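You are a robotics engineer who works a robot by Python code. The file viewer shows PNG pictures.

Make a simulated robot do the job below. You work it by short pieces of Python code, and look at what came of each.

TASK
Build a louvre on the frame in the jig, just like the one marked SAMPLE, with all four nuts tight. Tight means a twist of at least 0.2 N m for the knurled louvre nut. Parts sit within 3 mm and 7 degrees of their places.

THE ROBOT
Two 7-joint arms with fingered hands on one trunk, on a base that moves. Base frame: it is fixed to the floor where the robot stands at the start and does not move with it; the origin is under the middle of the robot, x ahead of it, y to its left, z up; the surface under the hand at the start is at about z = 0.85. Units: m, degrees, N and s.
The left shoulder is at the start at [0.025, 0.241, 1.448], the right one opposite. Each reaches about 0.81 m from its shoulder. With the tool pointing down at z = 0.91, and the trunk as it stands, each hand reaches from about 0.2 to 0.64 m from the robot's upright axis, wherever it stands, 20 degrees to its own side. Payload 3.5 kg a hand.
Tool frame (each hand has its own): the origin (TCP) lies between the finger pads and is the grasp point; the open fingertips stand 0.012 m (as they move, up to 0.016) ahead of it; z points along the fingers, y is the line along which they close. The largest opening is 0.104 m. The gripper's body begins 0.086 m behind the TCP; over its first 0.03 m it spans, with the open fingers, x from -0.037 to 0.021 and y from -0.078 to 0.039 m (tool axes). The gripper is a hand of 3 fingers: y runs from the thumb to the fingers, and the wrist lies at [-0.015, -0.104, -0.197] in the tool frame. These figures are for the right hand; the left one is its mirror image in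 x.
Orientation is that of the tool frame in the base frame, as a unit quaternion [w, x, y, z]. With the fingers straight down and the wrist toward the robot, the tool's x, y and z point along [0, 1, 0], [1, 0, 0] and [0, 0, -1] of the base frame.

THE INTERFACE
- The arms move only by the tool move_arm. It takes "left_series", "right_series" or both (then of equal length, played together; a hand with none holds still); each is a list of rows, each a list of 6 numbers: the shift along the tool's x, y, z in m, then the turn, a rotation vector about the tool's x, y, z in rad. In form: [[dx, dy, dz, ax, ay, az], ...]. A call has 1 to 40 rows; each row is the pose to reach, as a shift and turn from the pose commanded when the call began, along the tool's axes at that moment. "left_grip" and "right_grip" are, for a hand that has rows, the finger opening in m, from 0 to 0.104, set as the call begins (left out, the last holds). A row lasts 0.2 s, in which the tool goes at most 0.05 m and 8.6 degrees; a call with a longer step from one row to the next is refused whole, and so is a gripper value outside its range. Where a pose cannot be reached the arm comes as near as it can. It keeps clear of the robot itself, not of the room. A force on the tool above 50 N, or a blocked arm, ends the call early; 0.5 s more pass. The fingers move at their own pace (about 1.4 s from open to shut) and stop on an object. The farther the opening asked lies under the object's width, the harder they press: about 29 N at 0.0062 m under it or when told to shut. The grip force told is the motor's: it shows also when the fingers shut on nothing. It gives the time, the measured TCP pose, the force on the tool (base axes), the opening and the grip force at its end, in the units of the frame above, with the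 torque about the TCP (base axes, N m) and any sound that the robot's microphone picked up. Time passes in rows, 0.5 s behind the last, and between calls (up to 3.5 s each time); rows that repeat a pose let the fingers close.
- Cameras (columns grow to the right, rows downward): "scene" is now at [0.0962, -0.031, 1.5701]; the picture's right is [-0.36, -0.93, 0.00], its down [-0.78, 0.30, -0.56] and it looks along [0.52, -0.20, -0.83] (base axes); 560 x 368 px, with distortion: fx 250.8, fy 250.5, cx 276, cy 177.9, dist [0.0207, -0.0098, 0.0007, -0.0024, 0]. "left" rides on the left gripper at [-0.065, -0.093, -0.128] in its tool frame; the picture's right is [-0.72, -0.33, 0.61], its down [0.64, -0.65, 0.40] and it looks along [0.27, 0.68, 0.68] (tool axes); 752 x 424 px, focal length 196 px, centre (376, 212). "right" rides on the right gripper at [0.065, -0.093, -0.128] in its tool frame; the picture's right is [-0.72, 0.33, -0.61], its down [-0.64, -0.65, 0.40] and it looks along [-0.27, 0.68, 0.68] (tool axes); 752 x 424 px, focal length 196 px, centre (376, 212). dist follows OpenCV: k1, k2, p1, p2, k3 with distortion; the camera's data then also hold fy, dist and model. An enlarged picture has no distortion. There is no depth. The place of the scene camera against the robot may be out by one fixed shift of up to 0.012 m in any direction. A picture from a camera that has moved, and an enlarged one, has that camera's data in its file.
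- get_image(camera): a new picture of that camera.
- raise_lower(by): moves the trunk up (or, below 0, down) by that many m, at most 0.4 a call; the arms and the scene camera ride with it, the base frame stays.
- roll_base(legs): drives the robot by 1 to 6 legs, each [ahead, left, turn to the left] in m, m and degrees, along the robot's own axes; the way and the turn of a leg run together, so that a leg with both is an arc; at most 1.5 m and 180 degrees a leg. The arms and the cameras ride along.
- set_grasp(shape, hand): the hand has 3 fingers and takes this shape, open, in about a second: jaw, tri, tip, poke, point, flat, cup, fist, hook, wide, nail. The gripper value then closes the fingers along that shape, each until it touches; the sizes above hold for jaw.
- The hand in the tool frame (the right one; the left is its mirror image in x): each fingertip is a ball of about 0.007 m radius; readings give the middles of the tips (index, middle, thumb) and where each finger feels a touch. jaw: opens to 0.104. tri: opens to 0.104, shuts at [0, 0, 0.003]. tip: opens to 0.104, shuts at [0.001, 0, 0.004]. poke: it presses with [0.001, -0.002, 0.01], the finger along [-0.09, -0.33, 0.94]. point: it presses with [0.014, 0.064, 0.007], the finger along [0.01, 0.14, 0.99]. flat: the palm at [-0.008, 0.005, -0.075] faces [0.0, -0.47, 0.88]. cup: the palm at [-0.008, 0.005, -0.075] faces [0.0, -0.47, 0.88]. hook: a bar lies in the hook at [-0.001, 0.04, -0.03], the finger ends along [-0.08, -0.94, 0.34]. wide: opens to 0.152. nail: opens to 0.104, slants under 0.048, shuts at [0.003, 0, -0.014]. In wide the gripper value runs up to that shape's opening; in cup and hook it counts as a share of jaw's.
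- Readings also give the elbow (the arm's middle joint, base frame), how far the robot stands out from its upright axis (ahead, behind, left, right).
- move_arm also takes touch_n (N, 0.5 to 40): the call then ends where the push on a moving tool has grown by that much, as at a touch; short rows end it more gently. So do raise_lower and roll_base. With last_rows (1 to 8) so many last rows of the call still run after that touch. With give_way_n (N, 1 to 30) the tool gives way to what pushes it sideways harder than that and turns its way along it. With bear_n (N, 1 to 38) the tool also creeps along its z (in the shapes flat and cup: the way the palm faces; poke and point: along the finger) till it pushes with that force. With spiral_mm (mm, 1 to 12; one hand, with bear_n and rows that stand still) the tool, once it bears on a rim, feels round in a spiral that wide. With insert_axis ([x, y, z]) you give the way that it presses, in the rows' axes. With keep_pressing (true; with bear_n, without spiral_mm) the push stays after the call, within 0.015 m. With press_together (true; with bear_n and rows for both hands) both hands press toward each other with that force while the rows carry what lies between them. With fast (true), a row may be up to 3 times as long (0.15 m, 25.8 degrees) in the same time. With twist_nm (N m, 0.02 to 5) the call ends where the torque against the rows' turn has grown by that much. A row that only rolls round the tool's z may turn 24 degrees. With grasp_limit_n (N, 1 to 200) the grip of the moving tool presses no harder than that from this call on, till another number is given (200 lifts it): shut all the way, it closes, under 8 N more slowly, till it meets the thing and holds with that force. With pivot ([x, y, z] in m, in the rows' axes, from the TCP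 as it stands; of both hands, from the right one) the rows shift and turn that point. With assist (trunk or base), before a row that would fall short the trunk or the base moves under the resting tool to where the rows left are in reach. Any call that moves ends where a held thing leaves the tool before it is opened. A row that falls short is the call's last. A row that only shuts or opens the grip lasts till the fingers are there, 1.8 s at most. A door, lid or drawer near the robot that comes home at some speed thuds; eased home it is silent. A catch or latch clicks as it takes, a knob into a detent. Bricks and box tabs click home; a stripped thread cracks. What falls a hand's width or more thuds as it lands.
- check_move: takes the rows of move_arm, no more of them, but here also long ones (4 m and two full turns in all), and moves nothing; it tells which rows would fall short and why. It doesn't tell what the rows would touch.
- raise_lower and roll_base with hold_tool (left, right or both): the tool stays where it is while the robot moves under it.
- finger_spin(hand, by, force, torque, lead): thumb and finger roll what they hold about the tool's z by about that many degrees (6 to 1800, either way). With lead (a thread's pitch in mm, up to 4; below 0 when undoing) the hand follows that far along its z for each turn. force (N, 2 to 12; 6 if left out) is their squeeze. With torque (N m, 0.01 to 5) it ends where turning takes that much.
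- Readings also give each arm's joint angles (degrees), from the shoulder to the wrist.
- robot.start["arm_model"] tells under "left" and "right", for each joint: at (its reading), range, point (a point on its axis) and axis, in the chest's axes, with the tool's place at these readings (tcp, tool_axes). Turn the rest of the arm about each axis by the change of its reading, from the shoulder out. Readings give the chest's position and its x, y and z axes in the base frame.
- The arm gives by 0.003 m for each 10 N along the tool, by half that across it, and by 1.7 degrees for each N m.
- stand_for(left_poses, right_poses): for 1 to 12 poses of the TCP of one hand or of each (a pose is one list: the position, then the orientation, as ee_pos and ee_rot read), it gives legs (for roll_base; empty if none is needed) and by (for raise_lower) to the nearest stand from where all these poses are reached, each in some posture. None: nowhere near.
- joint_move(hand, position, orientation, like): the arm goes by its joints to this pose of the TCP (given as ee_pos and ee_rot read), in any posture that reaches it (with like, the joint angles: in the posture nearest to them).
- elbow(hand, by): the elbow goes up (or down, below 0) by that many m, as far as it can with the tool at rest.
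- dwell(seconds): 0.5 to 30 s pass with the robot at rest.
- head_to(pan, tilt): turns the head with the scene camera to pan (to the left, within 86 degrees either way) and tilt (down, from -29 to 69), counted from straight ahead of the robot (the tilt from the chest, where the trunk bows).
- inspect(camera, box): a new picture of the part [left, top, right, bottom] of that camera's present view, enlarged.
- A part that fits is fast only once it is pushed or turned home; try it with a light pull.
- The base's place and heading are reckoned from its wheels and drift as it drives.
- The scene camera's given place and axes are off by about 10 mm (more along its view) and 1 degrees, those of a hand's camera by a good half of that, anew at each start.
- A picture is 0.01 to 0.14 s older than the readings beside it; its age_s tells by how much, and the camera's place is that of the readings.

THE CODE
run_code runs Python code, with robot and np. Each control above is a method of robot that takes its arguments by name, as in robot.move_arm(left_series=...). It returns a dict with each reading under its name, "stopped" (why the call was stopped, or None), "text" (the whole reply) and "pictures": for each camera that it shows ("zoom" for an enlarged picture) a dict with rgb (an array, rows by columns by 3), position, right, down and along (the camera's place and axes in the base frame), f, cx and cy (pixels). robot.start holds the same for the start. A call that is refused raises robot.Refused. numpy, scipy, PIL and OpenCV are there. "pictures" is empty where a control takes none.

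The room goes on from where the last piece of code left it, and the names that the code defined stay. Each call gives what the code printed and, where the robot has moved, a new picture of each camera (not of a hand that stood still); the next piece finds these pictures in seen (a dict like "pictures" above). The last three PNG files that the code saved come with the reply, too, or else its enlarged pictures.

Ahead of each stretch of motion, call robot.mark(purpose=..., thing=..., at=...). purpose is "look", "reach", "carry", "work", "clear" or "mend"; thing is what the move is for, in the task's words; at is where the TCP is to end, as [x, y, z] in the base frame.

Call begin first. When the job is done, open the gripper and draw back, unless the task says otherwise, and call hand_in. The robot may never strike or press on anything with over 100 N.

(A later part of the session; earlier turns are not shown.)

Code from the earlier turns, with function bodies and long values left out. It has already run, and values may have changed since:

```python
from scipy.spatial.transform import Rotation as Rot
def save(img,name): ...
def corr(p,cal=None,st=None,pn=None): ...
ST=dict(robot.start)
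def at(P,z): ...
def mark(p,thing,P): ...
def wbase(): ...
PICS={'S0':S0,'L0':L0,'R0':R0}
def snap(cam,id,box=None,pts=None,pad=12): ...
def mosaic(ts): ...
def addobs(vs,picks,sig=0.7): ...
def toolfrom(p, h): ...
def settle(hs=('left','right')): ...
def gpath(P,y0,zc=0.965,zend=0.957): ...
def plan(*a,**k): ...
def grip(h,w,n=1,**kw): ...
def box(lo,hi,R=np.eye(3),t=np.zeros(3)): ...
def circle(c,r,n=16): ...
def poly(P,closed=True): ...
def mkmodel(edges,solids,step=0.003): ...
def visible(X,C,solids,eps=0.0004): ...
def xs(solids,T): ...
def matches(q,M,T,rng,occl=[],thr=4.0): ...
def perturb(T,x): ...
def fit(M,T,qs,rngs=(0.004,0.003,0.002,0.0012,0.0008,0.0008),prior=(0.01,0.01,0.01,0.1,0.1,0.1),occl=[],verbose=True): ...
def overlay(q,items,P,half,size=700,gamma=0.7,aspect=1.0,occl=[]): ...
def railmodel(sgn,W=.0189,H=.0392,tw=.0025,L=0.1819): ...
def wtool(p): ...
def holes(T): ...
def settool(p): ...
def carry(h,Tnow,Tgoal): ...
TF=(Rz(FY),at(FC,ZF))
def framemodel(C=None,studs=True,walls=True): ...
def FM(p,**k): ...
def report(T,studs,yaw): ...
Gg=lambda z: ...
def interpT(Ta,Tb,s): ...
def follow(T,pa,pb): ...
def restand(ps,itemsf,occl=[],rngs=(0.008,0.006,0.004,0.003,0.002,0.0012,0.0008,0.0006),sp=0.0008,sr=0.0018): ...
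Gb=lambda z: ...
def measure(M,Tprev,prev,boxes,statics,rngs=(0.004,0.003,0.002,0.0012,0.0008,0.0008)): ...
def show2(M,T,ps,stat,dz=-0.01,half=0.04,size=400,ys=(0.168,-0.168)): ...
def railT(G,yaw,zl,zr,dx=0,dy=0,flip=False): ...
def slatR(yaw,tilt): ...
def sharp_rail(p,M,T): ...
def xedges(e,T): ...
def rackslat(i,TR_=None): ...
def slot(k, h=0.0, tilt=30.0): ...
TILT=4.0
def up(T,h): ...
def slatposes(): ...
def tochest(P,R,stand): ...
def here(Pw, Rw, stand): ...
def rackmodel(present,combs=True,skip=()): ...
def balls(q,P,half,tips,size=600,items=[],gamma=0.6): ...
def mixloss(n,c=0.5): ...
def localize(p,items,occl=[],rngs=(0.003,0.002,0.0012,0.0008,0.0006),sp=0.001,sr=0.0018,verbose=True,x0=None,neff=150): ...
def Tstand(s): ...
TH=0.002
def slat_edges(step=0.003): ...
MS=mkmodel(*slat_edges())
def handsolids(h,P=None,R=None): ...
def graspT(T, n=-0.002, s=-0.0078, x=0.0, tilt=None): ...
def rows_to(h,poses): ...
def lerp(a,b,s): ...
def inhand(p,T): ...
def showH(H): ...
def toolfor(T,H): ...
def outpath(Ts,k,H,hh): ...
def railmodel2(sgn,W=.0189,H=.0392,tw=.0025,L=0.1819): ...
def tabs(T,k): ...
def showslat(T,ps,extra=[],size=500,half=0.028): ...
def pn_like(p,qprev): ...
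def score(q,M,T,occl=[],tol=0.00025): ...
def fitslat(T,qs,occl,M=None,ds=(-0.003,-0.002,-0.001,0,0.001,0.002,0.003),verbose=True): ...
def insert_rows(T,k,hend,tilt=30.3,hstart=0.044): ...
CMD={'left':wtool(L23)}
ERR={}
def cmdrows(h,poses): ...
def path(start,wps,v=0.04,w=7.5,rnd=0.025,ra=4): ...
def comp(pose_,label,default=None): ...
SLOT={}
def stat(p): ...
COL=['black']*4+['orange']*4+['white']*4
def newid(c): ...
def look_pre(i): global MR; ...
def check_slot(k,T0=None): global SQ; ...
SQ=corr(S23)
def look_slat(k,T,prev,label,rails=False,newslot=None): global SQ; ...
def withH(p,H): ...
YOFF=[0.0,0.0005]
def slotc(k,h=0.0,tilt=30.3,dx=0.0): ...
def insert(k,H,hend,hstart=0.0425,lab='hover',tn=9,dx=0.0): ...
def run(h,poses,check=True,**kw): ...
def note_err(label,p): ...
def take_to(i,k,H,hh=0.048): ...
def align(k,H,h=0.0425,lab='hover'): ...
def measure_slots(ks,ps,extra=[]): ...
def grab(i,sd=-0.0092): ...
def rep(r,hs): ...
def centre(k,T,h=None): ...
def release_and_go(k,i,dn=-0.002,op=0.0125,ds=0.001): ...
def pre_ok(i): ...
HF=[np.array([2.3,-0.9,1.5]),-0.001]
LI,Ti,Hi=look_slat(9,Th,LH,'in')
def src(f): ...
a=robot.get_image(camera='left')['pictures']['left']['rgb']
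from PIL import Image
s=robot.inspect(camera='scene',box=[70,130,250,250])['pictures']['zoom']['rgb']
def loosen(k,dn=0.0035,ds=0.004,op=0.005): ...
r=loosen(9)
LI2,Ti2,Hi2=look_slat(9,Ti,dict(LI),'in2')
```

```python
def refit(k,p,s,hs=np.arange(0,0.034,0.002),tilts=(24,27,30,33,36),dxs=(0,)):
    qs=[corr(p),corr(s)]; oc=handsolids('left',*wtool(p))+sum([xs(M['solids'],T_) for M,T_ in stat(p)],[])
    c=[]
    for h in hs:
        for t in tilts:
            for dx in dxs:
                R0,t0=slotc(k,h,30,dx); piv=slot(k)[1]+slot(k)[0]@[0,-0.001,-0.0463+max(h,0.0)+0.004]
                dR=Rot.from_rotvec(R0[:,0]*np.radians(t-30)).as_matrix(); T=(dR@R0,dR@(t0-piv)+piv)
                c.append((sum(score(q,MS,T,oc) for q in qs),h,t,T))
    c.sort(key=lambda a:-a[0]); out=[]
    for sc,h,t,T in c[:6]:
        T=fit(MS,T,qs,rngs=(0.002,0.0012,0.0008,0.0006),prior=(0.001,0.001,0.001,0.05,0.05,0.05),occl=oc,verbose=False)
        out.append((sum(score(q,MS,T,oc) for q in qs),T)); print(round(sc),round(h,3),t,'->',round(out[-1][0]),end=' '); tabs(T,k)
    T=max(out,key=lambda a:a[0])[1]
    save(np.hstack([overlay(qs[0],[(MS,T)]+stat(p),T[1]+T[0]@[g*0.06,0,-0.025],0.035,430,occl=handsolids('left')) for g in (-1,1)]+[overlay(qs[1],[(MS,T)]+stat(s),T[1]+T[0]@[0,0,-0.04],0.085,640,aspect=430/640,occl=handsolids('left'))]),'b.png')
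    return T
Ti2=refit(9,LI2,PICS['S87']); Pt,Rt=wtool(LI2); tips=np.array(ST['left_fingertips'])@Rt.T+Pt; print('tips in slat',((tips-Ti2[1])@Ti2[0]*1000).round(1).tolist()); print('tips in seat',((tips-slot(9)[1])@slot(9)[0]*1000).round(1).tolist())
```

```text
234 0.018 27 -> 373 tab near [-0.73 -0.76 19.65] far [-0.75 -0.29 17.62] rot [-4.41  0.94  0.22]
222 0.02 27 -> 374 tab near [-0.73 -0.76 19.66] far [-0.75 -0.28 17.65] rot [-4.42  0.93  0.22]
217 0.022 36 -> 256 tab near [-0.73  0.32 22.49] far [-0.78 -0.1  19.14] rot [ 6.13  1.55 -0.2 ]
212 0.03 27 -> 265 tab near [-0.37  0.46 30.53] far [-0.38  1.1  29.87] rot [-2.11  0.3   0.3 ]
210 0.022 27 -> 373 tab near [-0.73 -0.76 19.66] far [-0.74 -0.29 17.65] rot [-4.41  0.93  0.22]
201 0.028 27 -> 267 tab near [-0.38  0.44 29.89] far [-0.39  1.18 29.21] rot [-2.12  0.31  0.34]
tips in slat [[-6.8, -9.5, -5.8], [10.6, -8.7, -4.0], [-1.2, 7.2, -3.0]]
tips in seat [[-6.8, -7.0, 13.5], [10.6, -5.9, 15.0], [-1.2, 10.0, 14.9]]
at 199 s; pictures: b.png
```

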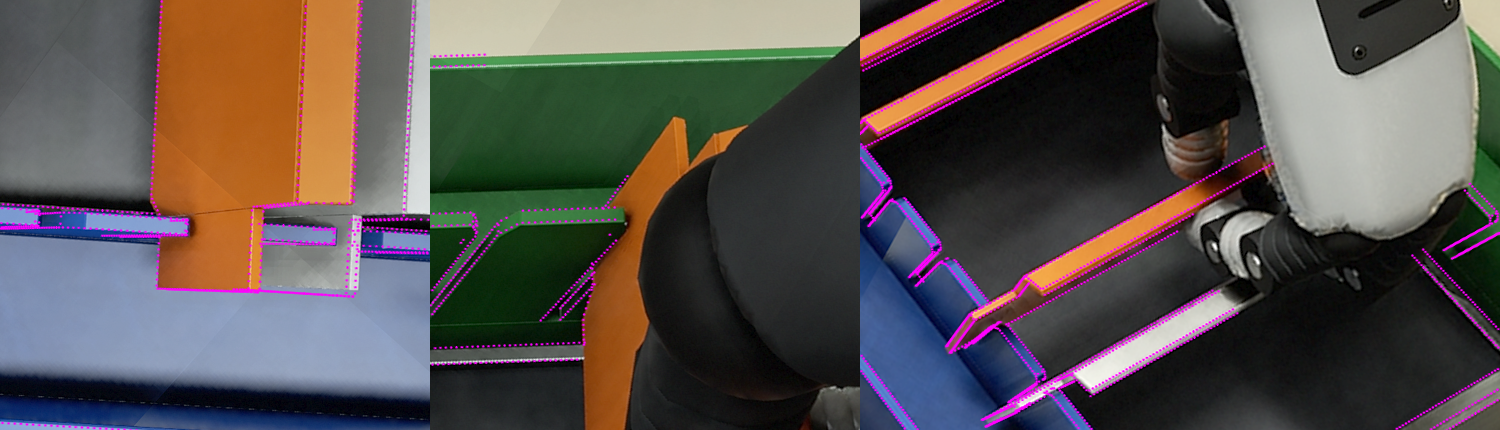

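```python
Pc,Rc=CMD['left']; Rk=slot(9)[0]
f=lambda n,s:(Pc+Rk[:,1]*n+Rk[:,2]*s,Rc)
r=run('left',[f(-0.0007,0.004),f(-0.003,0.006),f(-0.005,0.007),f(-0.006,0.008),f(-0.006,0.013),f(-0.005,0.021)],left_grip=0.0125)
print(ST['left_fingertips'],r.get('sound'))
def look_k(k):
    global SQ
    Tk=slot(k)
    p=snap('left',newid('L'),pts=[Tk[1]+TF[0]@[x,y,z] for x in (-0.1,0.1) for y in (-0.09,0.06) for z in (-0.045,0.0,0.04)],pad=2)
    s=snap('scene',newid('S'),[70,130,250,250]); occ=handsolids('left')
    localize(p,stat(p),occ,rngs=(0.004,0.003,0.002,0.0012,0.0008,0.0006)); localize(s,stat(s),occ,x0=pn_like(s,SQ),sp=0.0015); SQ=corr(s)
    note_err('in3',p); T=refit(k,p,s)
    Pt,Rt=wtool(p); tips=np.array(ST['left_fingertips'])@Rt.T+Pt; print('tips in seat',((tips-slot(k)[1])@slot(k)[0]*1000).round(1).tolist())
    return p,T
LI3,Ti3=look_k(9)
```

```text
t 200.8 stopped: None
  left [ 0.4132 -0.3565  0.9389] yaw -91.7 F [-0.3, 0.5, 0.9] T [-0.01, 0.02, -0.01] w 0.0133 g 0.0 touch None
[[-0.0059, 0.0141, 0.0038], [0.0108, 0.0129, 0.004], [0.0005, -0.014, 0.0031]] None
L88 loc n 1778 inl 0.69 [ 0.78  0.28 -0.64] [-0.008 -0.089 -0.103]
S89 loc n 3731 inl 0.78 [-2.32 -0.12 -1.02] [0.152 0.035 0.064]
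err in3 [ 2.16 -1.12 -1.25] [ 0.15 -0.13  0.29]
307 0.0 33 -> 454 tab near [-0.85  0.18  0.14] far [-0.85  0.98  0.58] rot [ 2.76 -0.2   0.37]
239 0.01 33 -> 319 tab near [-0.76  0.06 11.47] far [-0.77  0.89 13.03] rot [ 3.01 -0.72  0.38]
232 0.012 33 -> 322 tab near [-0.78 -0.08 13.81] far [-0.79  0.83 15.17] rot [ 2.99 -0.63  0.42]
226 0.008 33 -> 314 tab near [-0.79  0.12  9.74] far [-0.8   1.1  10.67] rot [ 2.99 -0.43  0.46]
224 0.014 33 -> 322 tab near [-0.8  -0.08 13.82] far [-0.81  0.94 14.97] rot [ 3.02 -0.53  0.47]
209 0.006 33 -> 443 tab near [-0.83  0.37  0.49] far [-0.83  1.18  1.13] rot [ 2.87 -0.3   0.38]
tips in seat [[-6.9, -18.8, 34.8], [9.7, -17.1, 34.5], [-1.4, 9.5, 34.6]]
at 201 s; pictures: scene, left, b.png
```

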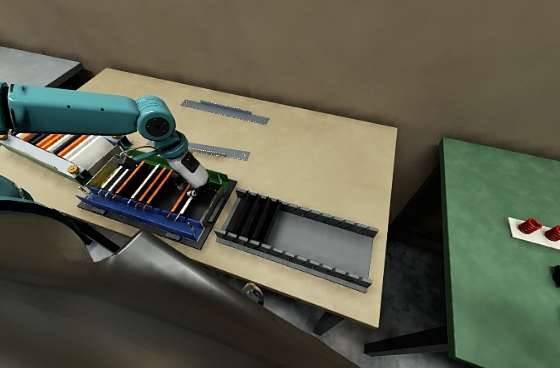

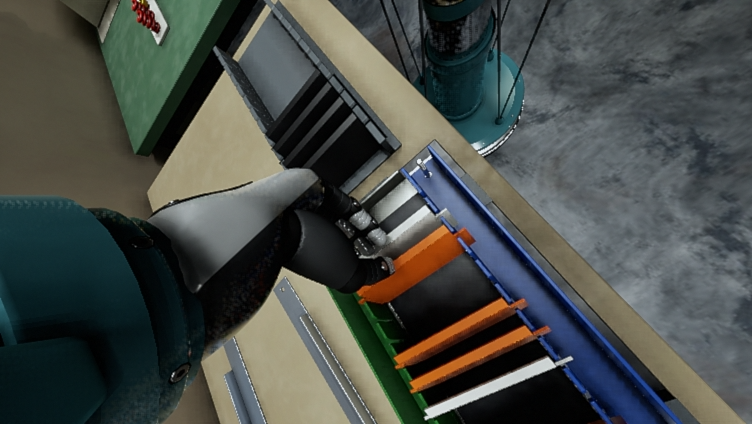

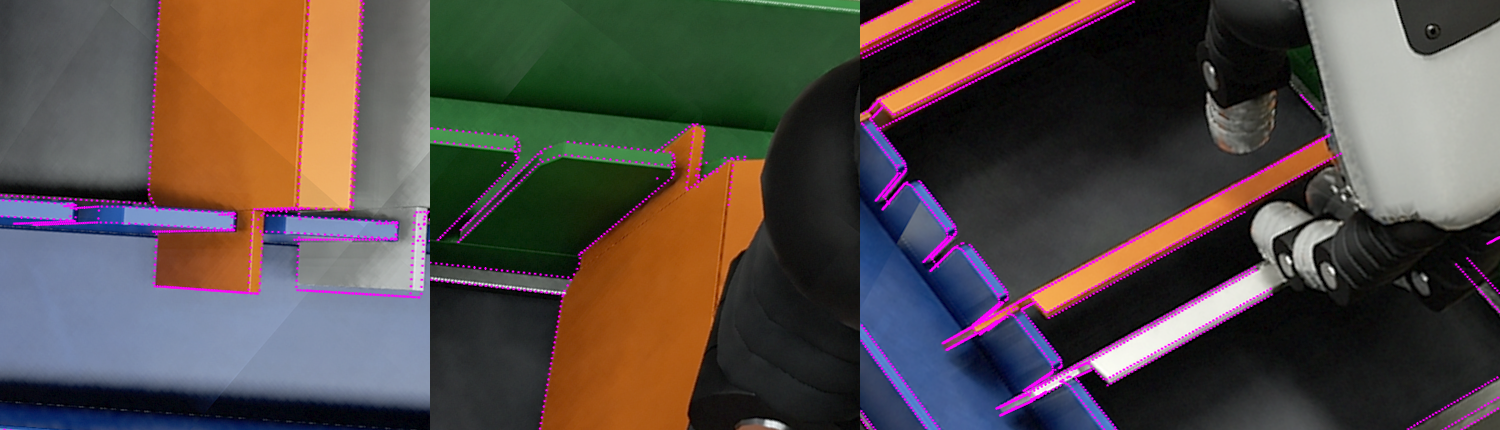

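```python
SLOT[9]=slotc(9,0,32.5,-0.0008)
def go_pre(k,i,lead=()):
    # lead: poses played first (the way out from under the lip)
    a=lead[-1] if lead else CMD['left']; Rc=a[1]; Rk=slot(k)[0]
    pre=comp(graspT(up(rackslat(i),0.026),n=-0.003),'pre'); s_=rackslat(i)[0][:,2]
    c=(pre[0]+s_*0.024,pre[1]); zt=max(a[0][2]+0.01,c[0][2])+0.004
    poses=list(lead)+path(a,[(at(a[0]+Rk[:,2]*0.02,zt),Rc),(at(c[0]+[0,0.012,0],zt),c[1]),c,pre],v=0.042,rnd=0.016,ra=4)+[pre]
    mark('reach',COL[i]+' slat',graspT(rackslat(i))[0])
    return poses
ps=go_pre(9,3); print(len(ps),np.array([p[0] for p in ps]))
r=run('left',ps); pre_ok(3)
```

```text
12 [[ 0.4111 -0.3614  0.9459]
 [ 0.4102 -0.3758  0.9531]
 [ 0.4086 -0.4009  0.9532]
 [ 0.4064 -0.4343  0.9532]
 [ 0.4038 -0.4761  0.9532]
 [ 0.4011 -0.5179  0.9532]
 [ 0.3985 -0.5597  0.9532]
 [ 0.3963 -0.5931  0.9532]
 [ 0.3957 -0.6131  0.941 ]
 [ 0.3961 -0.6083  0.9256]
 [ 0.3964 -0.604   0.9184]
 [ 0.3964 -0.604   0.9184]]
t 203.4 stopped: None
  left [ 0.3998 -0.6053  0.9174] yaw -93.7 F [-0.3, 0.8, 0.4] T [0.03, -0.02, 0.02] w 0.0133 g 0.1 touch None
L90 loc n 827 inl 0.86 [ 1.22  0.46 -0.31] [ 0.021 -0.049  0.002]
err pre [ 3.54 -0.62 -0.45] [0.25 0.17 0.39]
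tips in slat [[-5.6, -17.7, 17.2], [11.1, -16.6, 16.8], [0.9, 10.4, 15.9]]
at 203 s; pictures: scene, left, b.png
```

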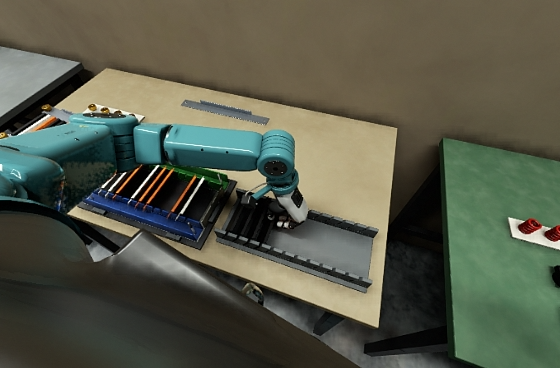

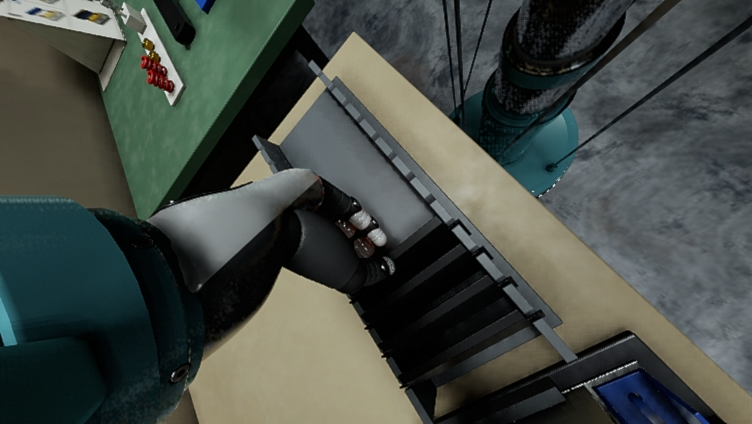

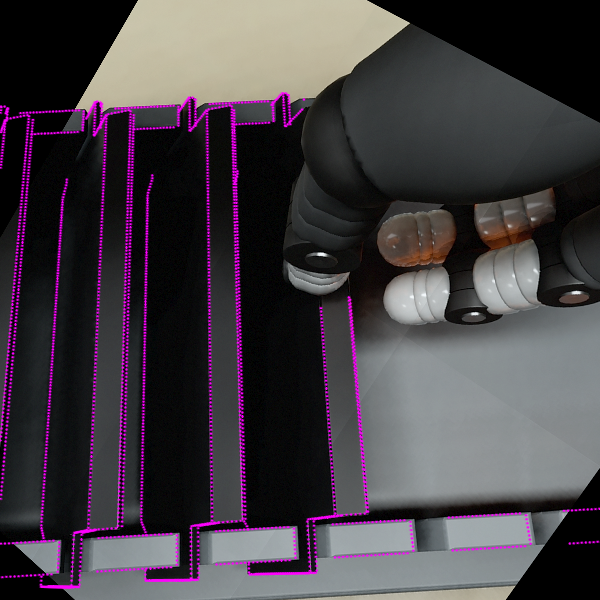

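```python
LG,Tg_,Hg=grab(3,sd=-0.009)
take_to(3,3,Hg)
LH,Th,Hh=look_slat(3,Tg_,LG,'hover')
```

```text
t 205.2 stopped: None
  left [ 0.3997 -0.5915  0.8955] yaw -93.6 F [0.1, -0.7, 0.4] T [0.01, 0.0, 0.01] w 0.0133 g 0.1 touch None
t 206.3 stopped: None
  left [ 0.4001 -0.5901  0.895 ] yaw -93.6 F [0.38, 0.49, 0.23] T [0.02, -0.01, 0.06] w 0.0013 g 28.9 touch [[-0.0076, -0.0015, 0.0032], [0.0115, -0.0007, 0.0022], [-0.0011, -0.0028, 0.0018]]
[[-0.0089, 0.0029, 0.0033], [0.0112, 0.0037, 0.0013], [-0.0011, -0.0074, 0.0022]]
L91 loc n 568 inl 0.87 [ 0.3  -0.59 -0.53] [ 0.016 -0.056 -0.059]
err grip [ 3.74 -0.27 -1.72] [0.24 0.08 0.37]
in hand t [-0.16 -1.32 -6.21] rot [ 3.99 -0.3   0.04]
t 210.5 stopped: None
  left [ 0.4239 -0.2077  0.9413] yaw -92.4 F [0.4, 0.6, -0.4] T [0.01, 0.01, 0.0] w 0.0 g 29.3 touch [[-0.0054, 0.0006, 0.0032], [0.0092, -0.0012, 0.002], [-0.0004, -0.0032, 0.0019]]
L92 loc n 2640 inl 0.58 [ 0.52 -0.23 -0.12] [ 0.059  0.036 -0.008]
S93 loc n 4113 inl 0.77 [-2.29 -0.63 -1.33] [0.19  0.041 0.068]
err hover [ 1.81 -1.04  0.21] [0.42 0.03 0.43]
starts [(np.float64(-0.3), [203, 118]), (np.float64(-1.1), [220, 154]), (np.float64(-1.1), [218, 150]), (np.float64(0.3), [234, 79]), (np.float64(1.7), [220, 89])]
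in hand t [ 0.18 -2.03 -6.49] rot [ 1.67  0.69 -1.35]
tab near [ 1.57 -2.71 46.35] far [ 1.34  4.23 49.3 ] rot [-0.21 -1.36  3.21]
at 211 s; pictures: scene, left, b.png
```

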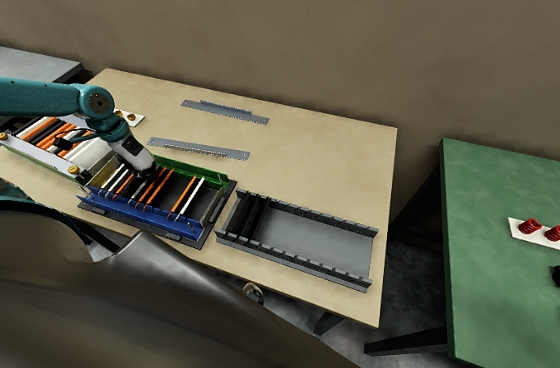

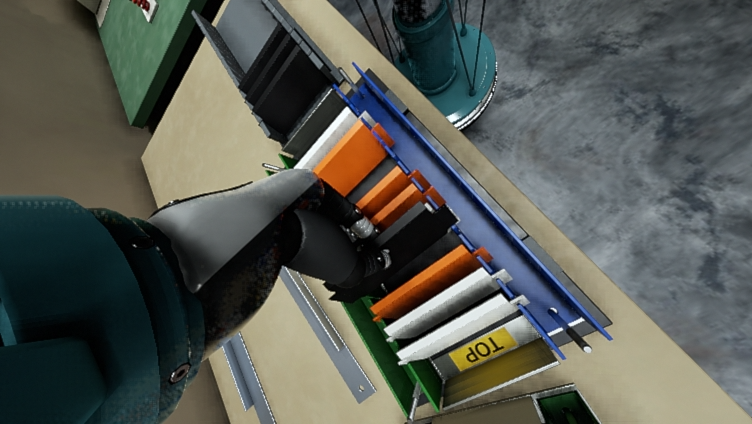

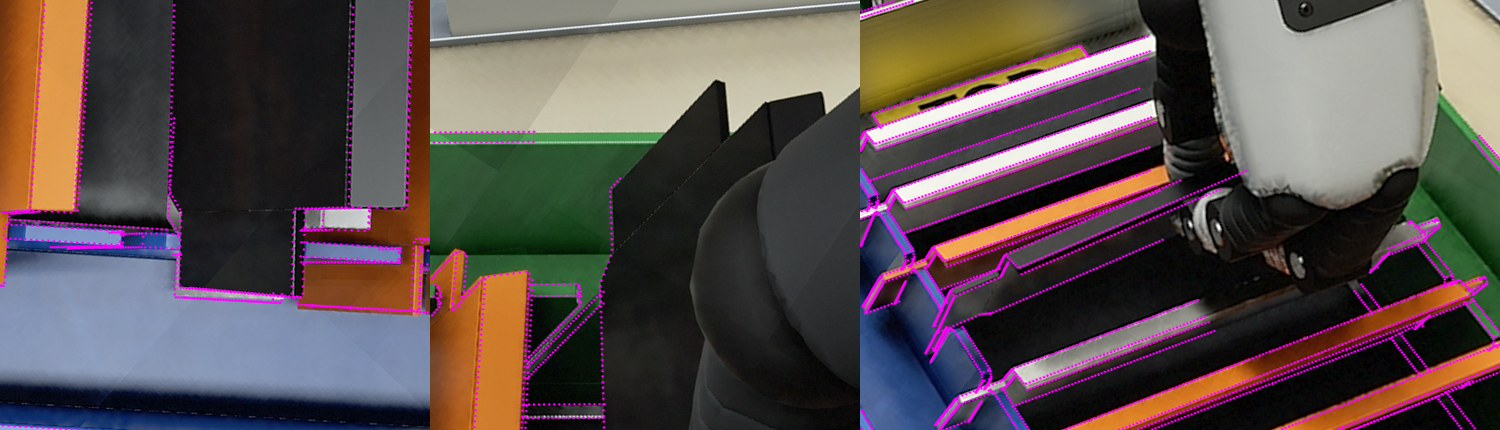

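```python
align(3,Hh)
LH2,Th2,Hh2=look_slat(3,Th,LH,'hover')
```

```text
t 211.7 stopped: None
  left [ 0.4244 -0.2053  0.9371] yaw -94.3 F [0.8, -0.1, -0.7] T [0.02, -0.02, 0.01] w 0.0 g 28.8 touch [[-0.0045, 0.0002, 0.003], [0.0083, -0.0008, 0.0019], [-0.0007, -0.003, 0.002]]
L94 loc n 2711 inl 0.56 [ 1.03 -0.56 -0.57] [0.008 0.011 0.022]
S95 loc n 4097 inl 0.77 [-2.15 -0.75 -1.25] [0.201 0.059 0.063]
err hover [ 1.98 -1.35  0.02] [0.24 0.04 0.13]
starts [(np.float64(-1.2), [160, 134]), (np.float64(-1.0), [221, 162]), (np.float64(-1.1), [223, 155]), (np.float64(-0.3), [233, 99]), (np.float64(3.3), [222, 78])]
in hand t [ 0.21 -1.91 -6.47] rot [ 1.63  0.65 -1.17]
tab near [ 0.3  -0.38 42.33] far [ 0.3  -0.84 42.59] rot [ 0.07 -0.12 -0.21]
at 212 s; pictures: scene, left, b.png
```

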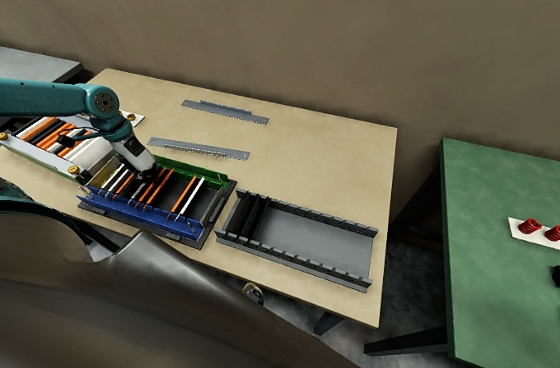

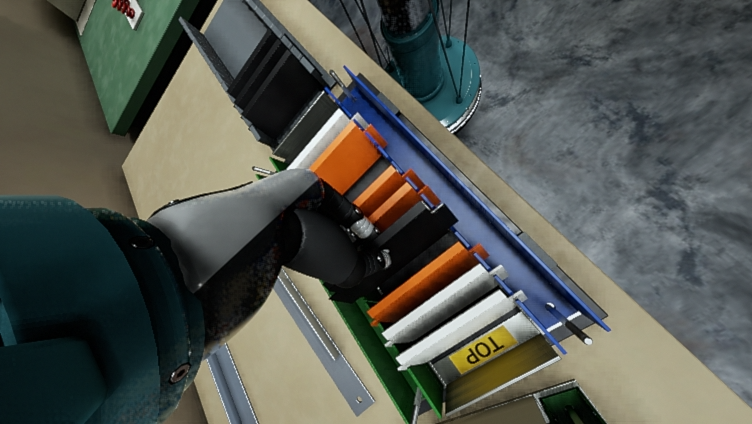

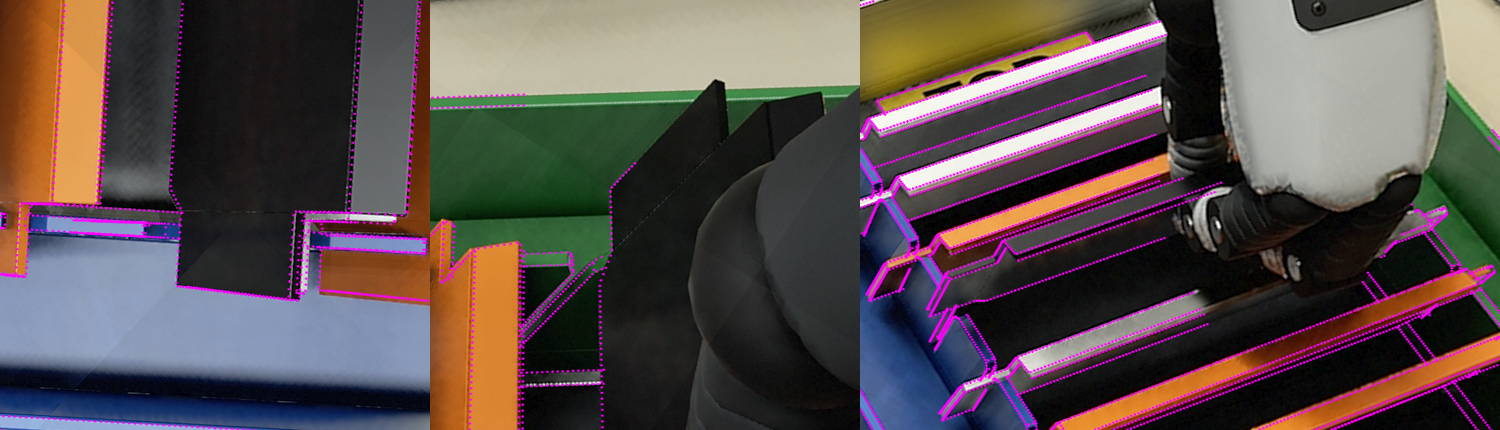

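```python
r=insert(3,Hh2,0.021,tn=9)
LI,Ti,Hi=look_slat(3,Th2,LH2,'in')
Pt,Rt=wtool(LI); tips=np.array(ST['left_fingertips'])@Rt.T+Pt; print('tips in seat',((tips-slot(3)[1])@slot(3)[0]*1000).round(1).tolist())
```

```text
t 213.9 stopped: None
  left [ 0.4235 -0.1951  0.918 ] yaw -94.0 F [-0.1, 0.8, 1.4] T [-0.07, 0.03, -0.05] w 0.0 g 28.8 touch [[-0.0066, 0.0002, 0.003], [0.0091, -0.0009, 0.0024], [-0.0004, -0.0034, 0.001]]
L96 loc n 2728 inl 0.57 [ 0.55  0.66 -0.9 ] [0.051 0.027 0.068]
S97 loc n 4064 inl 0.77 [-1.95 -0.7  -1.22] [0.199 0.074 0.063]
err in [ 1.   -1.43  0.06] [-0.02  0.22  0.2 ]
starts [(np.float64(-2.8), [145, 84]), (np.float64(-1.2), [160, 96]), (np.float64(-0.4), [173, 69]), (np.float64(0.9), [167, 69]), (np.float64(1.8), [116, 65])]
in hand t [-1.27  1.95 -1.15] rot [ 6.08  2.79 -3.28]
tab near [-1.06 -3.03 13.93] far [-1.24  2.13 18.06] rot [ 4.52 -1.91  2.38]
tips in seat [[-6.6, -5.3, 12.5], [7.9, -5.7, 12.5], [-2.2, 4.9, 12.7]]
at 214 s; pictures: scene, left, b.png
```

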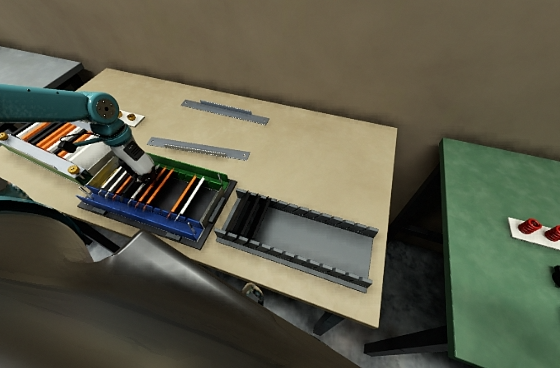

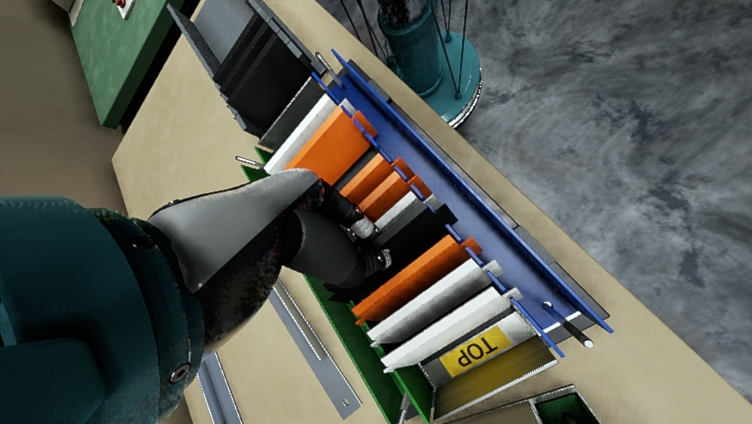

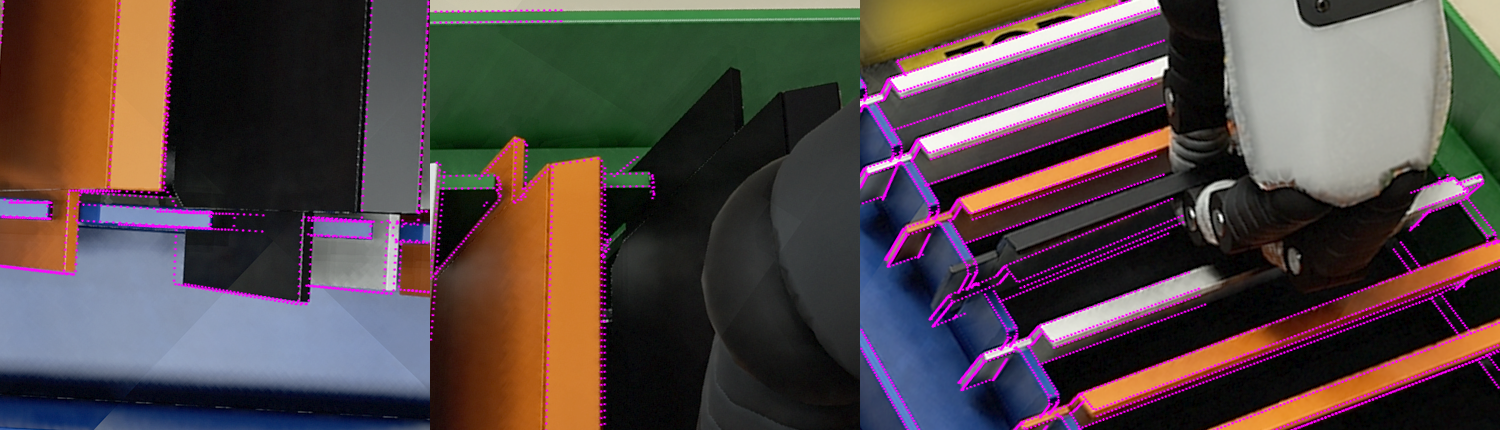

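```python
Ti=refit(3,LI,PICS['S97'],hs=np.arange(0.017,0.027,0.001),tilts=(28,30,32),dxs=(-0.001,0,0.001))
```

```text
222 0.02 32 -> 364 tab near [-1.23 -1.01 20.76] far [-1.25  0.8  21.26] rot [-0.34 -0.23  0.84]
218 0.019 32 -> 369 tab near [-1.24 -1.04 20.7 ] far [-1.26  0.78 21.16] rot [-0.39 -0.21  0.84]
211 0.022 30 -> 364 tab near [-1.24 -1.02 20.75] far [-1.25  0.76 21.22] rot [-0.36 -0.22  0.82]
202 0.023 28 -> 368 tab near [-1.24 -1.03 20.7 ] far [-1.26  0.71 21.16] rot [-0.41 -0.21  0.81]
201 0.025 32 -> 236 tab near [-0.83  0.44 24.27] far [-0.87  2.29 26.81] rot [ 2.57 -1.17  0.86]
199 0.021 30 -> 365 tab near [-1.25 -1.05 20.71] far [-1.27  0.73 21.14] rot [-0.43 -0.2   0.82]
at 214 s; pictures: b.png
```

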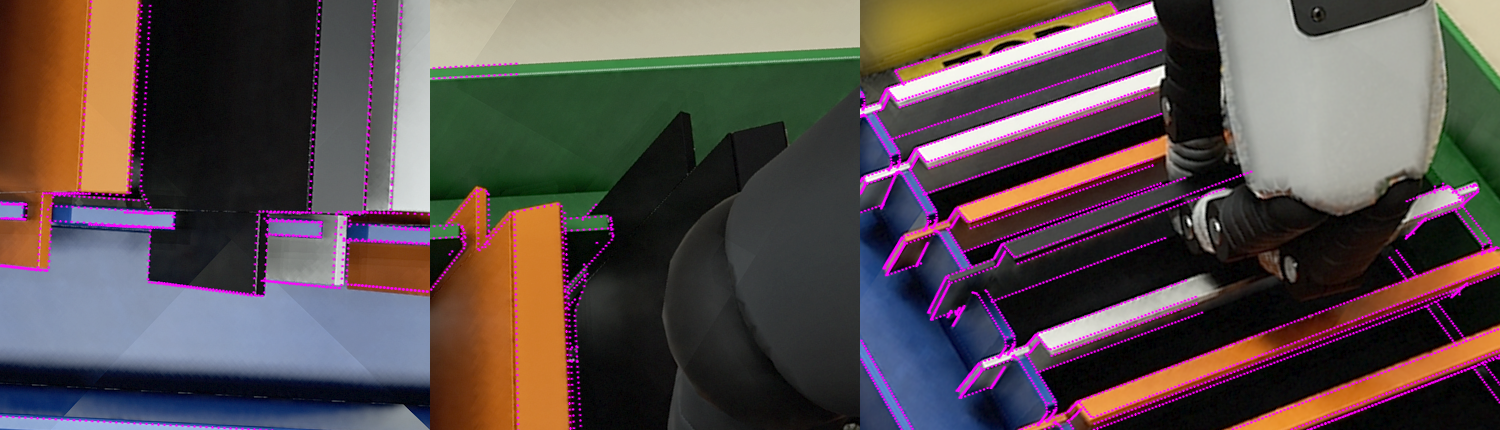

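```python
centre(3,Ti)
def let_go_tight(k,i,ds=0.002):
    loosen(k,dn=0.003,ds=ds)
    Pc,Rc=CMD['left']; Rk=slot(k)[0]; f=lambda n,s:(Pc+Rk[:,1]*n+Rk[:,2]*s,Rc)
    lead=[f(-0.0007,0.004),f(-0.003,0.006),f(-0.005,0.007),f(-0.006,0.008),f(-0.006,0.013),f(-0.005,0.021)]
    r=run('left',go_pre(k,i,lead),left_grip=0.0125); SLOT[k]=slotc(k,0,32.3); return r
let_go_tight(3,2); pre_ok(2)
```

```text
t 214.4 stopped: None
  left [ 0.4238 -0.1951  0.9178] yaw -94.0 F [-1.3, 0.4, 3.8] T [-0.06, 0.0, -0.04] w 0.0 g 28.6 touch [[-0.0061, -0.0002, 0.003], [0.0092, -0.001, 0.0027], [0.0, -0.0025, 0.0018]]
t 215.4 stopped: None
  left [ 0.4252 -0.1926  0.9211] yaw -94.0 F [-0.3, -0.1, -0.7] T [0.0, 0.01, 0.01] w 0.0067 g 0.0 touch [[-0.0022, 0.0029, 0.0032], None, [0.0008, -0.003, 0.0008]]
t 219.9 stopped: None
  left [ 0.4013 -0.577   0.9195] yaw -93.9 F [0.6, 0.1, 0.4] T [-0.04, -0.03, 0.04] w 0.0135 g 0.0 touch None
L98 loc n 789 inl 0.88 [0.67 1.79 0.19] [ 0.016 -0.036  0.082]
err pre [ 3.4  -1.26 -0.54] [ 0.31 -0.13  0.08]
tips in slat [[-6.6, -16.6, 18.9], [10.6, -17.6, 19.5], [-1.3, 10.5, 17.7]]
at 220 s; pictures: scene, left, b.png
```

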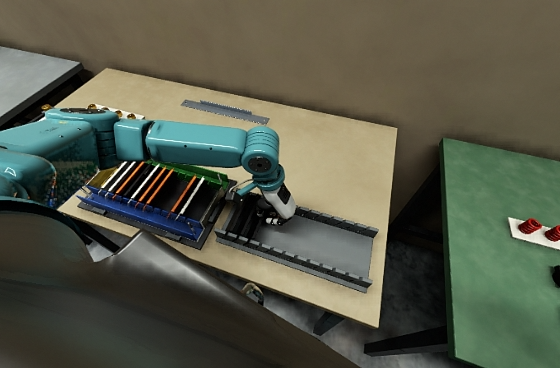

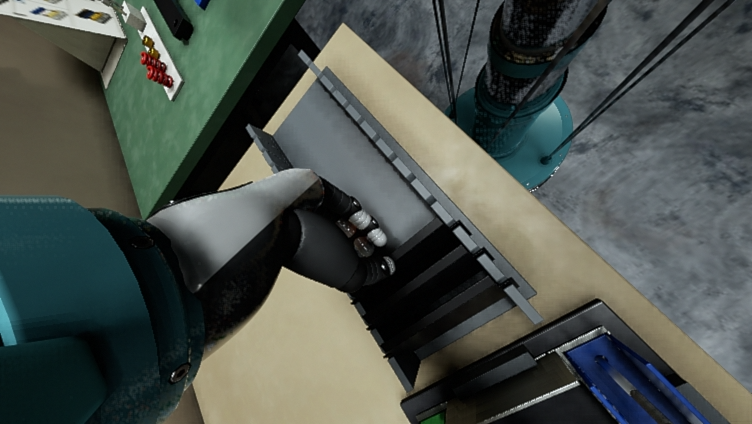

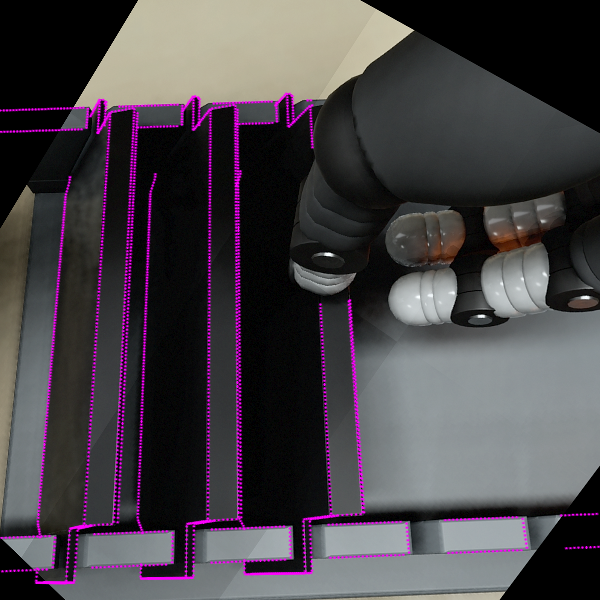

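```python
s=snap('scene',newid('S'),[70,130,250,250]); localize(s,stat(s),handsolids('left'),x0=pn_like(s,SQ),sp=0.0015)
save(overlay(corr(s),stat(s),slot(4)[1]+[0,0,-0.01],0.14,1200,aspect=0.7),'b.png')
```

```text
S99 loc n 4800 inl 0.77 [-1.96 -0.56 -1.06] [0.192 0.089 0.06 ]
at 220 s; pictures: b.png
```

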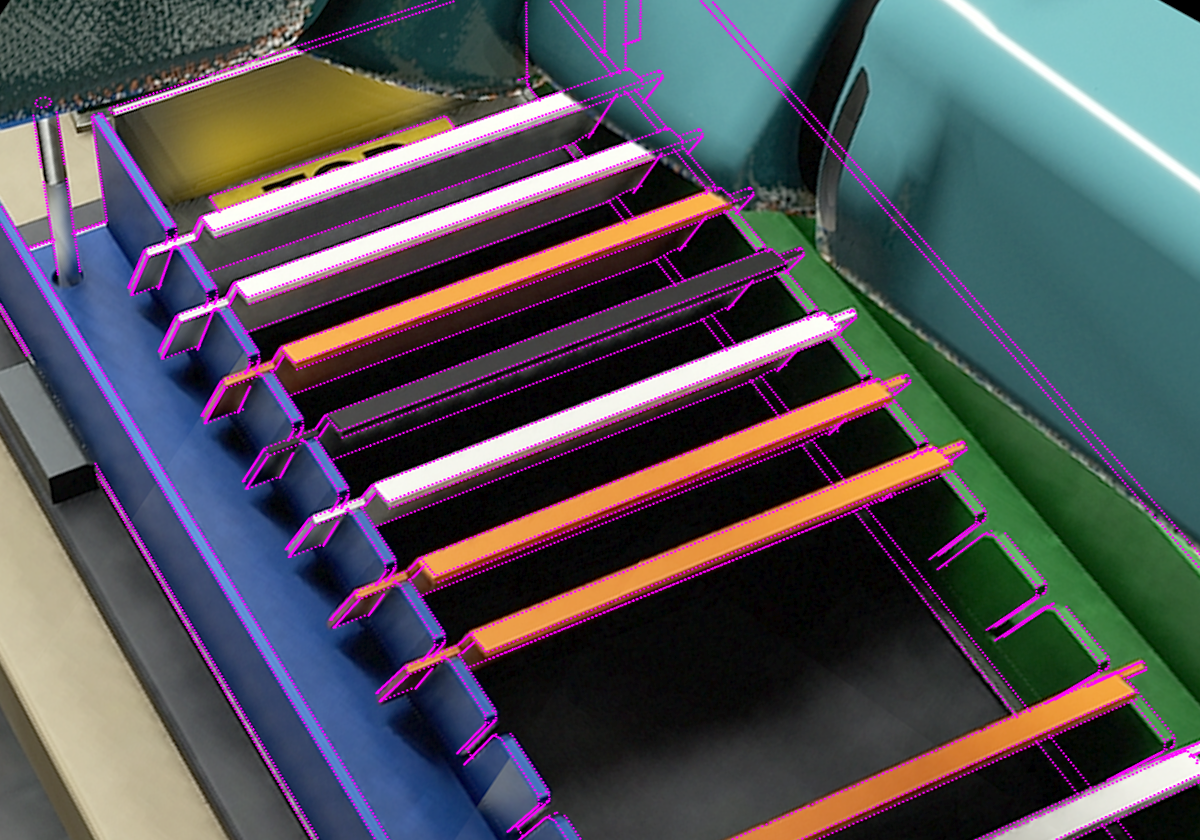

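```python
_fitslat0=fitslat
def fitslat(T,qs,occl,M=None,ds=(-0.003,-0.002,-0.001,0,0.001,0.002,0.003),verbose=True):
    M=M or MS; c=[_fitslat0(T,qs,occl,M,ds,verbose)]
    for a in (-3,-1.5,0,1.5):
        for b in (-2,0):
            dR=Rot.from_rotvec(T[0][:,2]*np.radians(-a)+T[0][:,0]*np.radians(b)).as_matrix()
            c.append(fit(M,(dR@T[0],T[1]),qs,rngs=(0.002,0.0012,0.0008,0.0006),prior=(0.001,0.001,0.001,0.05,0.05,0.05),occl=occl,verbose=False))
    sc=[sum(score(q,M,Ta,occl) for q in qs) for Ta in c]
    if verbose: print('cands',[int(s) for s in sc])
    return c[int(np.argmax(sc))]
LG,Tg_,Hg=grab(2,sd=-0.009)
take_to(2,7,Hg)
LH,Th,Hh=look_slat(7,Tg_,LG,'hover')
```

```text
t 221.7 stopped: None
  left [ 0.4021 -0.5621  0.8954] yaw -93.5 F [0.9, 0.3, -0.3] T [0.02, 0.02, 0.04] w 0.0135 g 0.0 touch None
t 222.7 stopped: None
  left [ 0.4013 -0.5607  0.896 ] yaw -93.5 F [0.37, 0.72, 0.1] T [0.04, -0.01, -0.03] w 0.0001 g 29.0 touch [[-0.0066, 0.0001, 0.0008], [0.0108, -0.0006, 0.0036], [0.0002, -0.0029, 0.0027]]
[[-0.0061, 0.0038, 0.0039], [0.011, 0.0054, 0.0042], [-0.0004, -0.0084, 0.0032]]
L100 loc n 525 inl 0.83 [ 1.67 -0.75  0.08] [-0.067 -0.091 -0.003]
err grip [ 2.71 -1.57 -1.93] [ 0.27 -0.06  0.25]
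in hand t [ 0.72 -2.08 -5.13] rot [4.88 0.12 0.17]
t 226.3 stopped: None
  left [ 0.417  -0.3059  0.9419] yaw -92.1 F [-0.4, 0.4, -0.3] T [-0.03, 0.0, 0.0] w 0.0001 g 28.7 touch [[-0.006, 0.0001, 0.0032], [0.012, -0.0012, 0.0028], [0.0008, -0.0022, 0.0026]]
L101 loc n 2583 inl 0.64 [-0.25  0.09 -0.74] [-0.084  0.006 -0.014]
S102 loc n 4347 inl 0.81 [-2.08 -0.8  -1.26] [0.209 0.079 0.063]
err hover [ 1.65 -0.31 -0.73] [0.4  0.21 0.52]
starts [(np.float64(-1.7), [218, 125]), (np.float64(-1.5), [218, 127]), (np.float64(-1.1), [220, 124]), (np.float64(0.6), [216, 77]), (np.float64(1.9), [212, 72])]
cands [345, 264, 233, 224, 200, 140, 185, 130, 147]
in hand t [ 0.42 -1.56 -6.82] rot [ 2.02  1.35 -4.09]
tab near [ 1.17 -5.54 45.67] far [ 0.41  7.71 49.38] rot [ 0.13 -1.72  6.13]
at 226 s; pictures: scene, left, b.png
```

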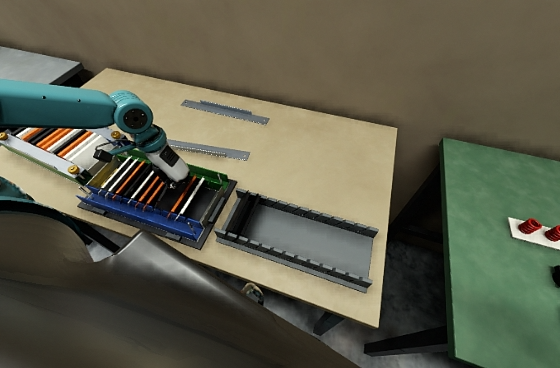

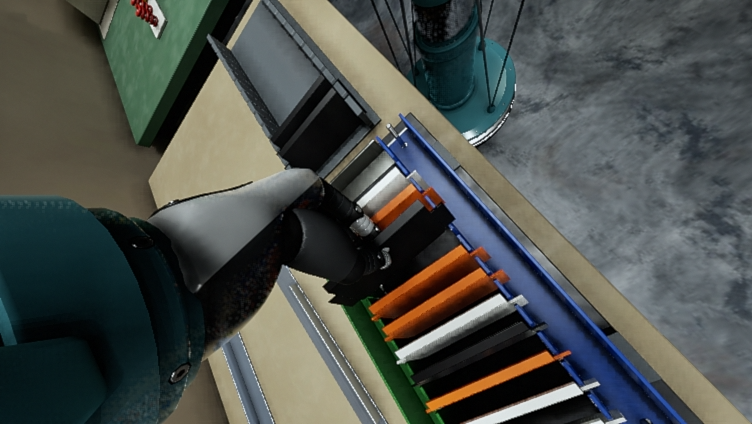

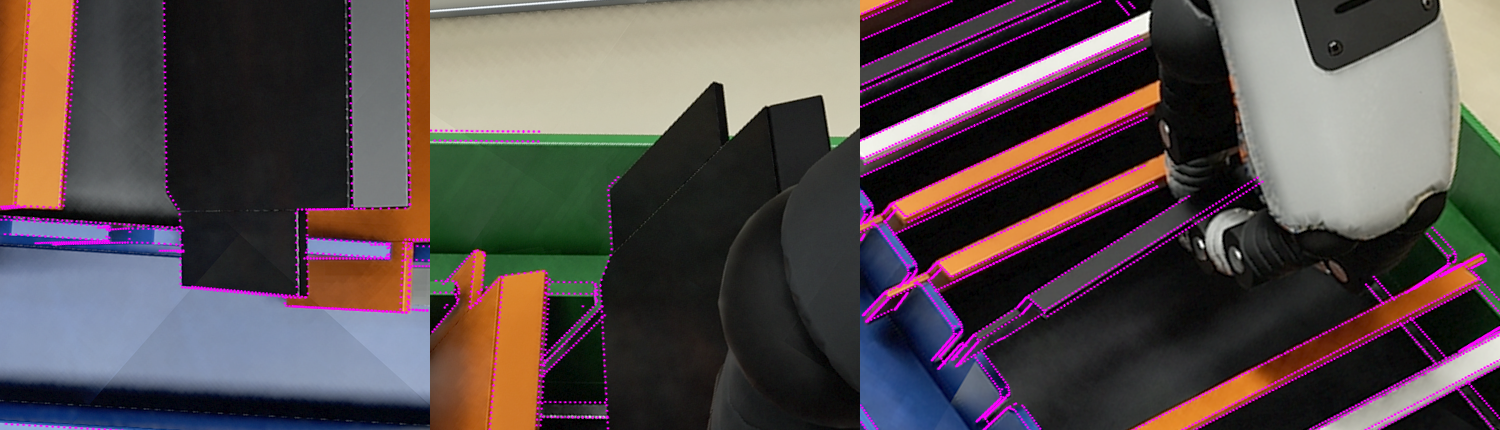

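```python
align(7,Hh)
LH2,Th2,Hh2=look_slat(7,Th,LH,'hover')
```

```text
t 227.6 stopped: None
  left [ 0.4173 -0.3044  0.9376] yaw -96.4 F [-0.2, 1.0, -0.7] T [0.02, 0.01, 0.02] w 0.0001 g 28.8 touch [[-0.0069, 0.0006, 0.0029], [0.0118, -0.0007, 0.0029], [0.0009, -0.002, 0.0025]]
L103 loc n 2570 inl 0.63 [ 0.57  0.46 -0.63] [-0.05  -0.011 -0.078]
S104 loc n 4419 inl 0.81 [-1.93 -0.88 -1.28] [0.219 0.097 0.055]
err hover [ 1.85 -0.56 -0.76] [ 0.28 -0.03  0.39]
starts [(np.float64(-1.1), [214, 137]), (np.float64(-1.1), [214, 137]), (np.float64(-1.0), [215, 137]), (np.float64(0.7), [211, 101]), (np.float64(2.0), [205, 122])]
cands [352, 226, 219, 253, 309, 353, 356, 355, 348]
in hand t [ 1.09 -1.82 -6.6 ] rot [ 1.62  1.93 -4.04]
tab near [ 1.57 -0.61 41.44] far [ 1.55 -0.16 43.31] rot [-0.21 -0.87  0.21]
at 228 s; pictures: scene, left, b.png
```

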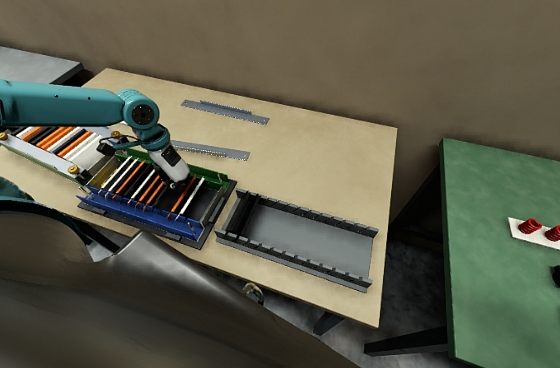

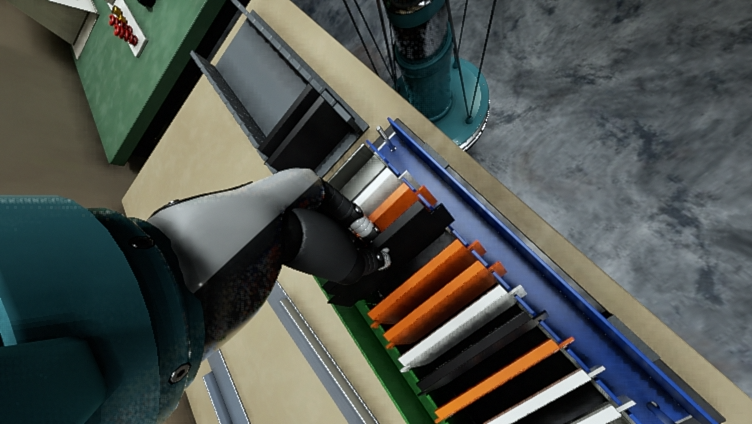

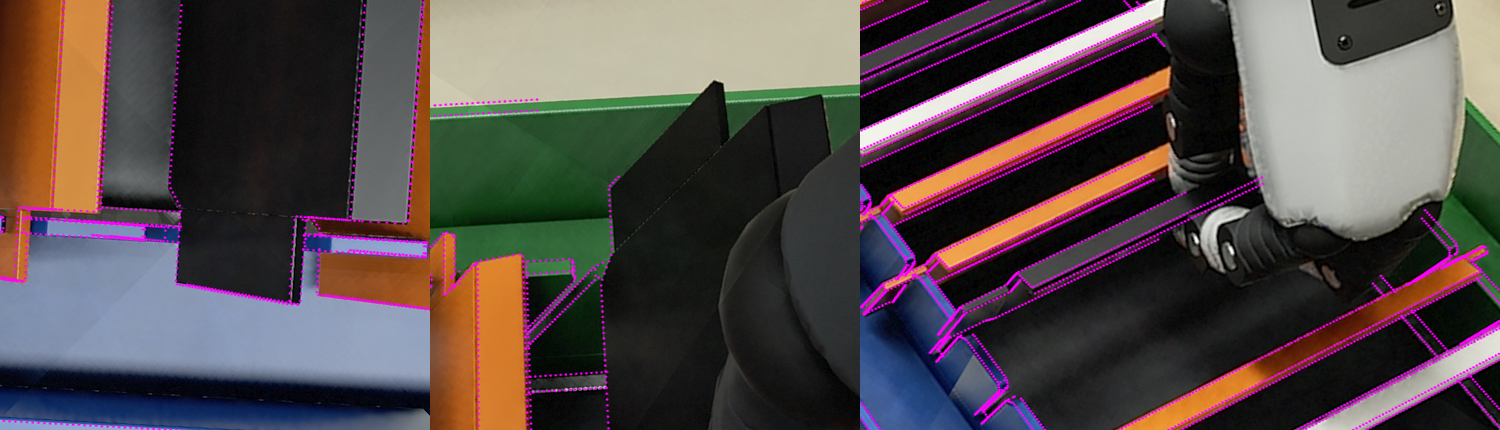

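```python
r=insert(7,Hh2,0.010,tn=9,dx=0.0003)
LI,Ti,Hi=look_slat(7,Th2,LH2,'in')
Pt,Rt=wtool(LI); tips=np.array(ST['left_fingertips'])@Rt.T+Pt; print('tips in seat',((tips-slot(7)[1])@slot(7)[0]*1000).round(1).tolist())
```

```text
t 230.3 stopped: None
  left [ 0.4182 -0.2889  0.9098] yaw -95.9 F [0.6, -0.5, -1.2] T [-0.02, 0.05, -0.02] w 0.0001 g 28.7 touch [[-0.006, 0.0008, 0.0027], [0.0126, -0.0011, 0.0033], [0.0018, -0.0017, 0.0025]]
L105 loc n 2431 inl 0.61 [ 1.13  1.2  -1.25] [-0.046 -0.009  0.032]
S106 loc n 4288 inl 0.81 [-1.58 -0.82 -1.52] [0.227 0.108 0.066]
err in [ 1.73 -1.11 -1.05] [ 0.05 -0.18  0.47]
starts [(np.float64(-1.5), [151, 44]), (np.float64(-0.6), [142, 56]), (np.float64(-0.3), [143, 55]), (np.float64(0.9), [139, 56]), (np.float64(2.8), [132, 44])]
cands [199, 233, 220, 239, 216, 326, 325, 324, 224]
in hand t [ 0.94 -1.57 -6.62] rot [ 1.61  1.94 -3.79]
tab near [ 0.13 -0.98  9.94] far [ 0.13 -0.67 10.17] rot [ 0.06 -0.11  0.14]
tips in seat [[-6.8, -5.3, 0.5], [11.3, -7.4, 0.7], [0.6, 4.0, 0.7]]
at 230 s; pictures: scene, left, b.png
```

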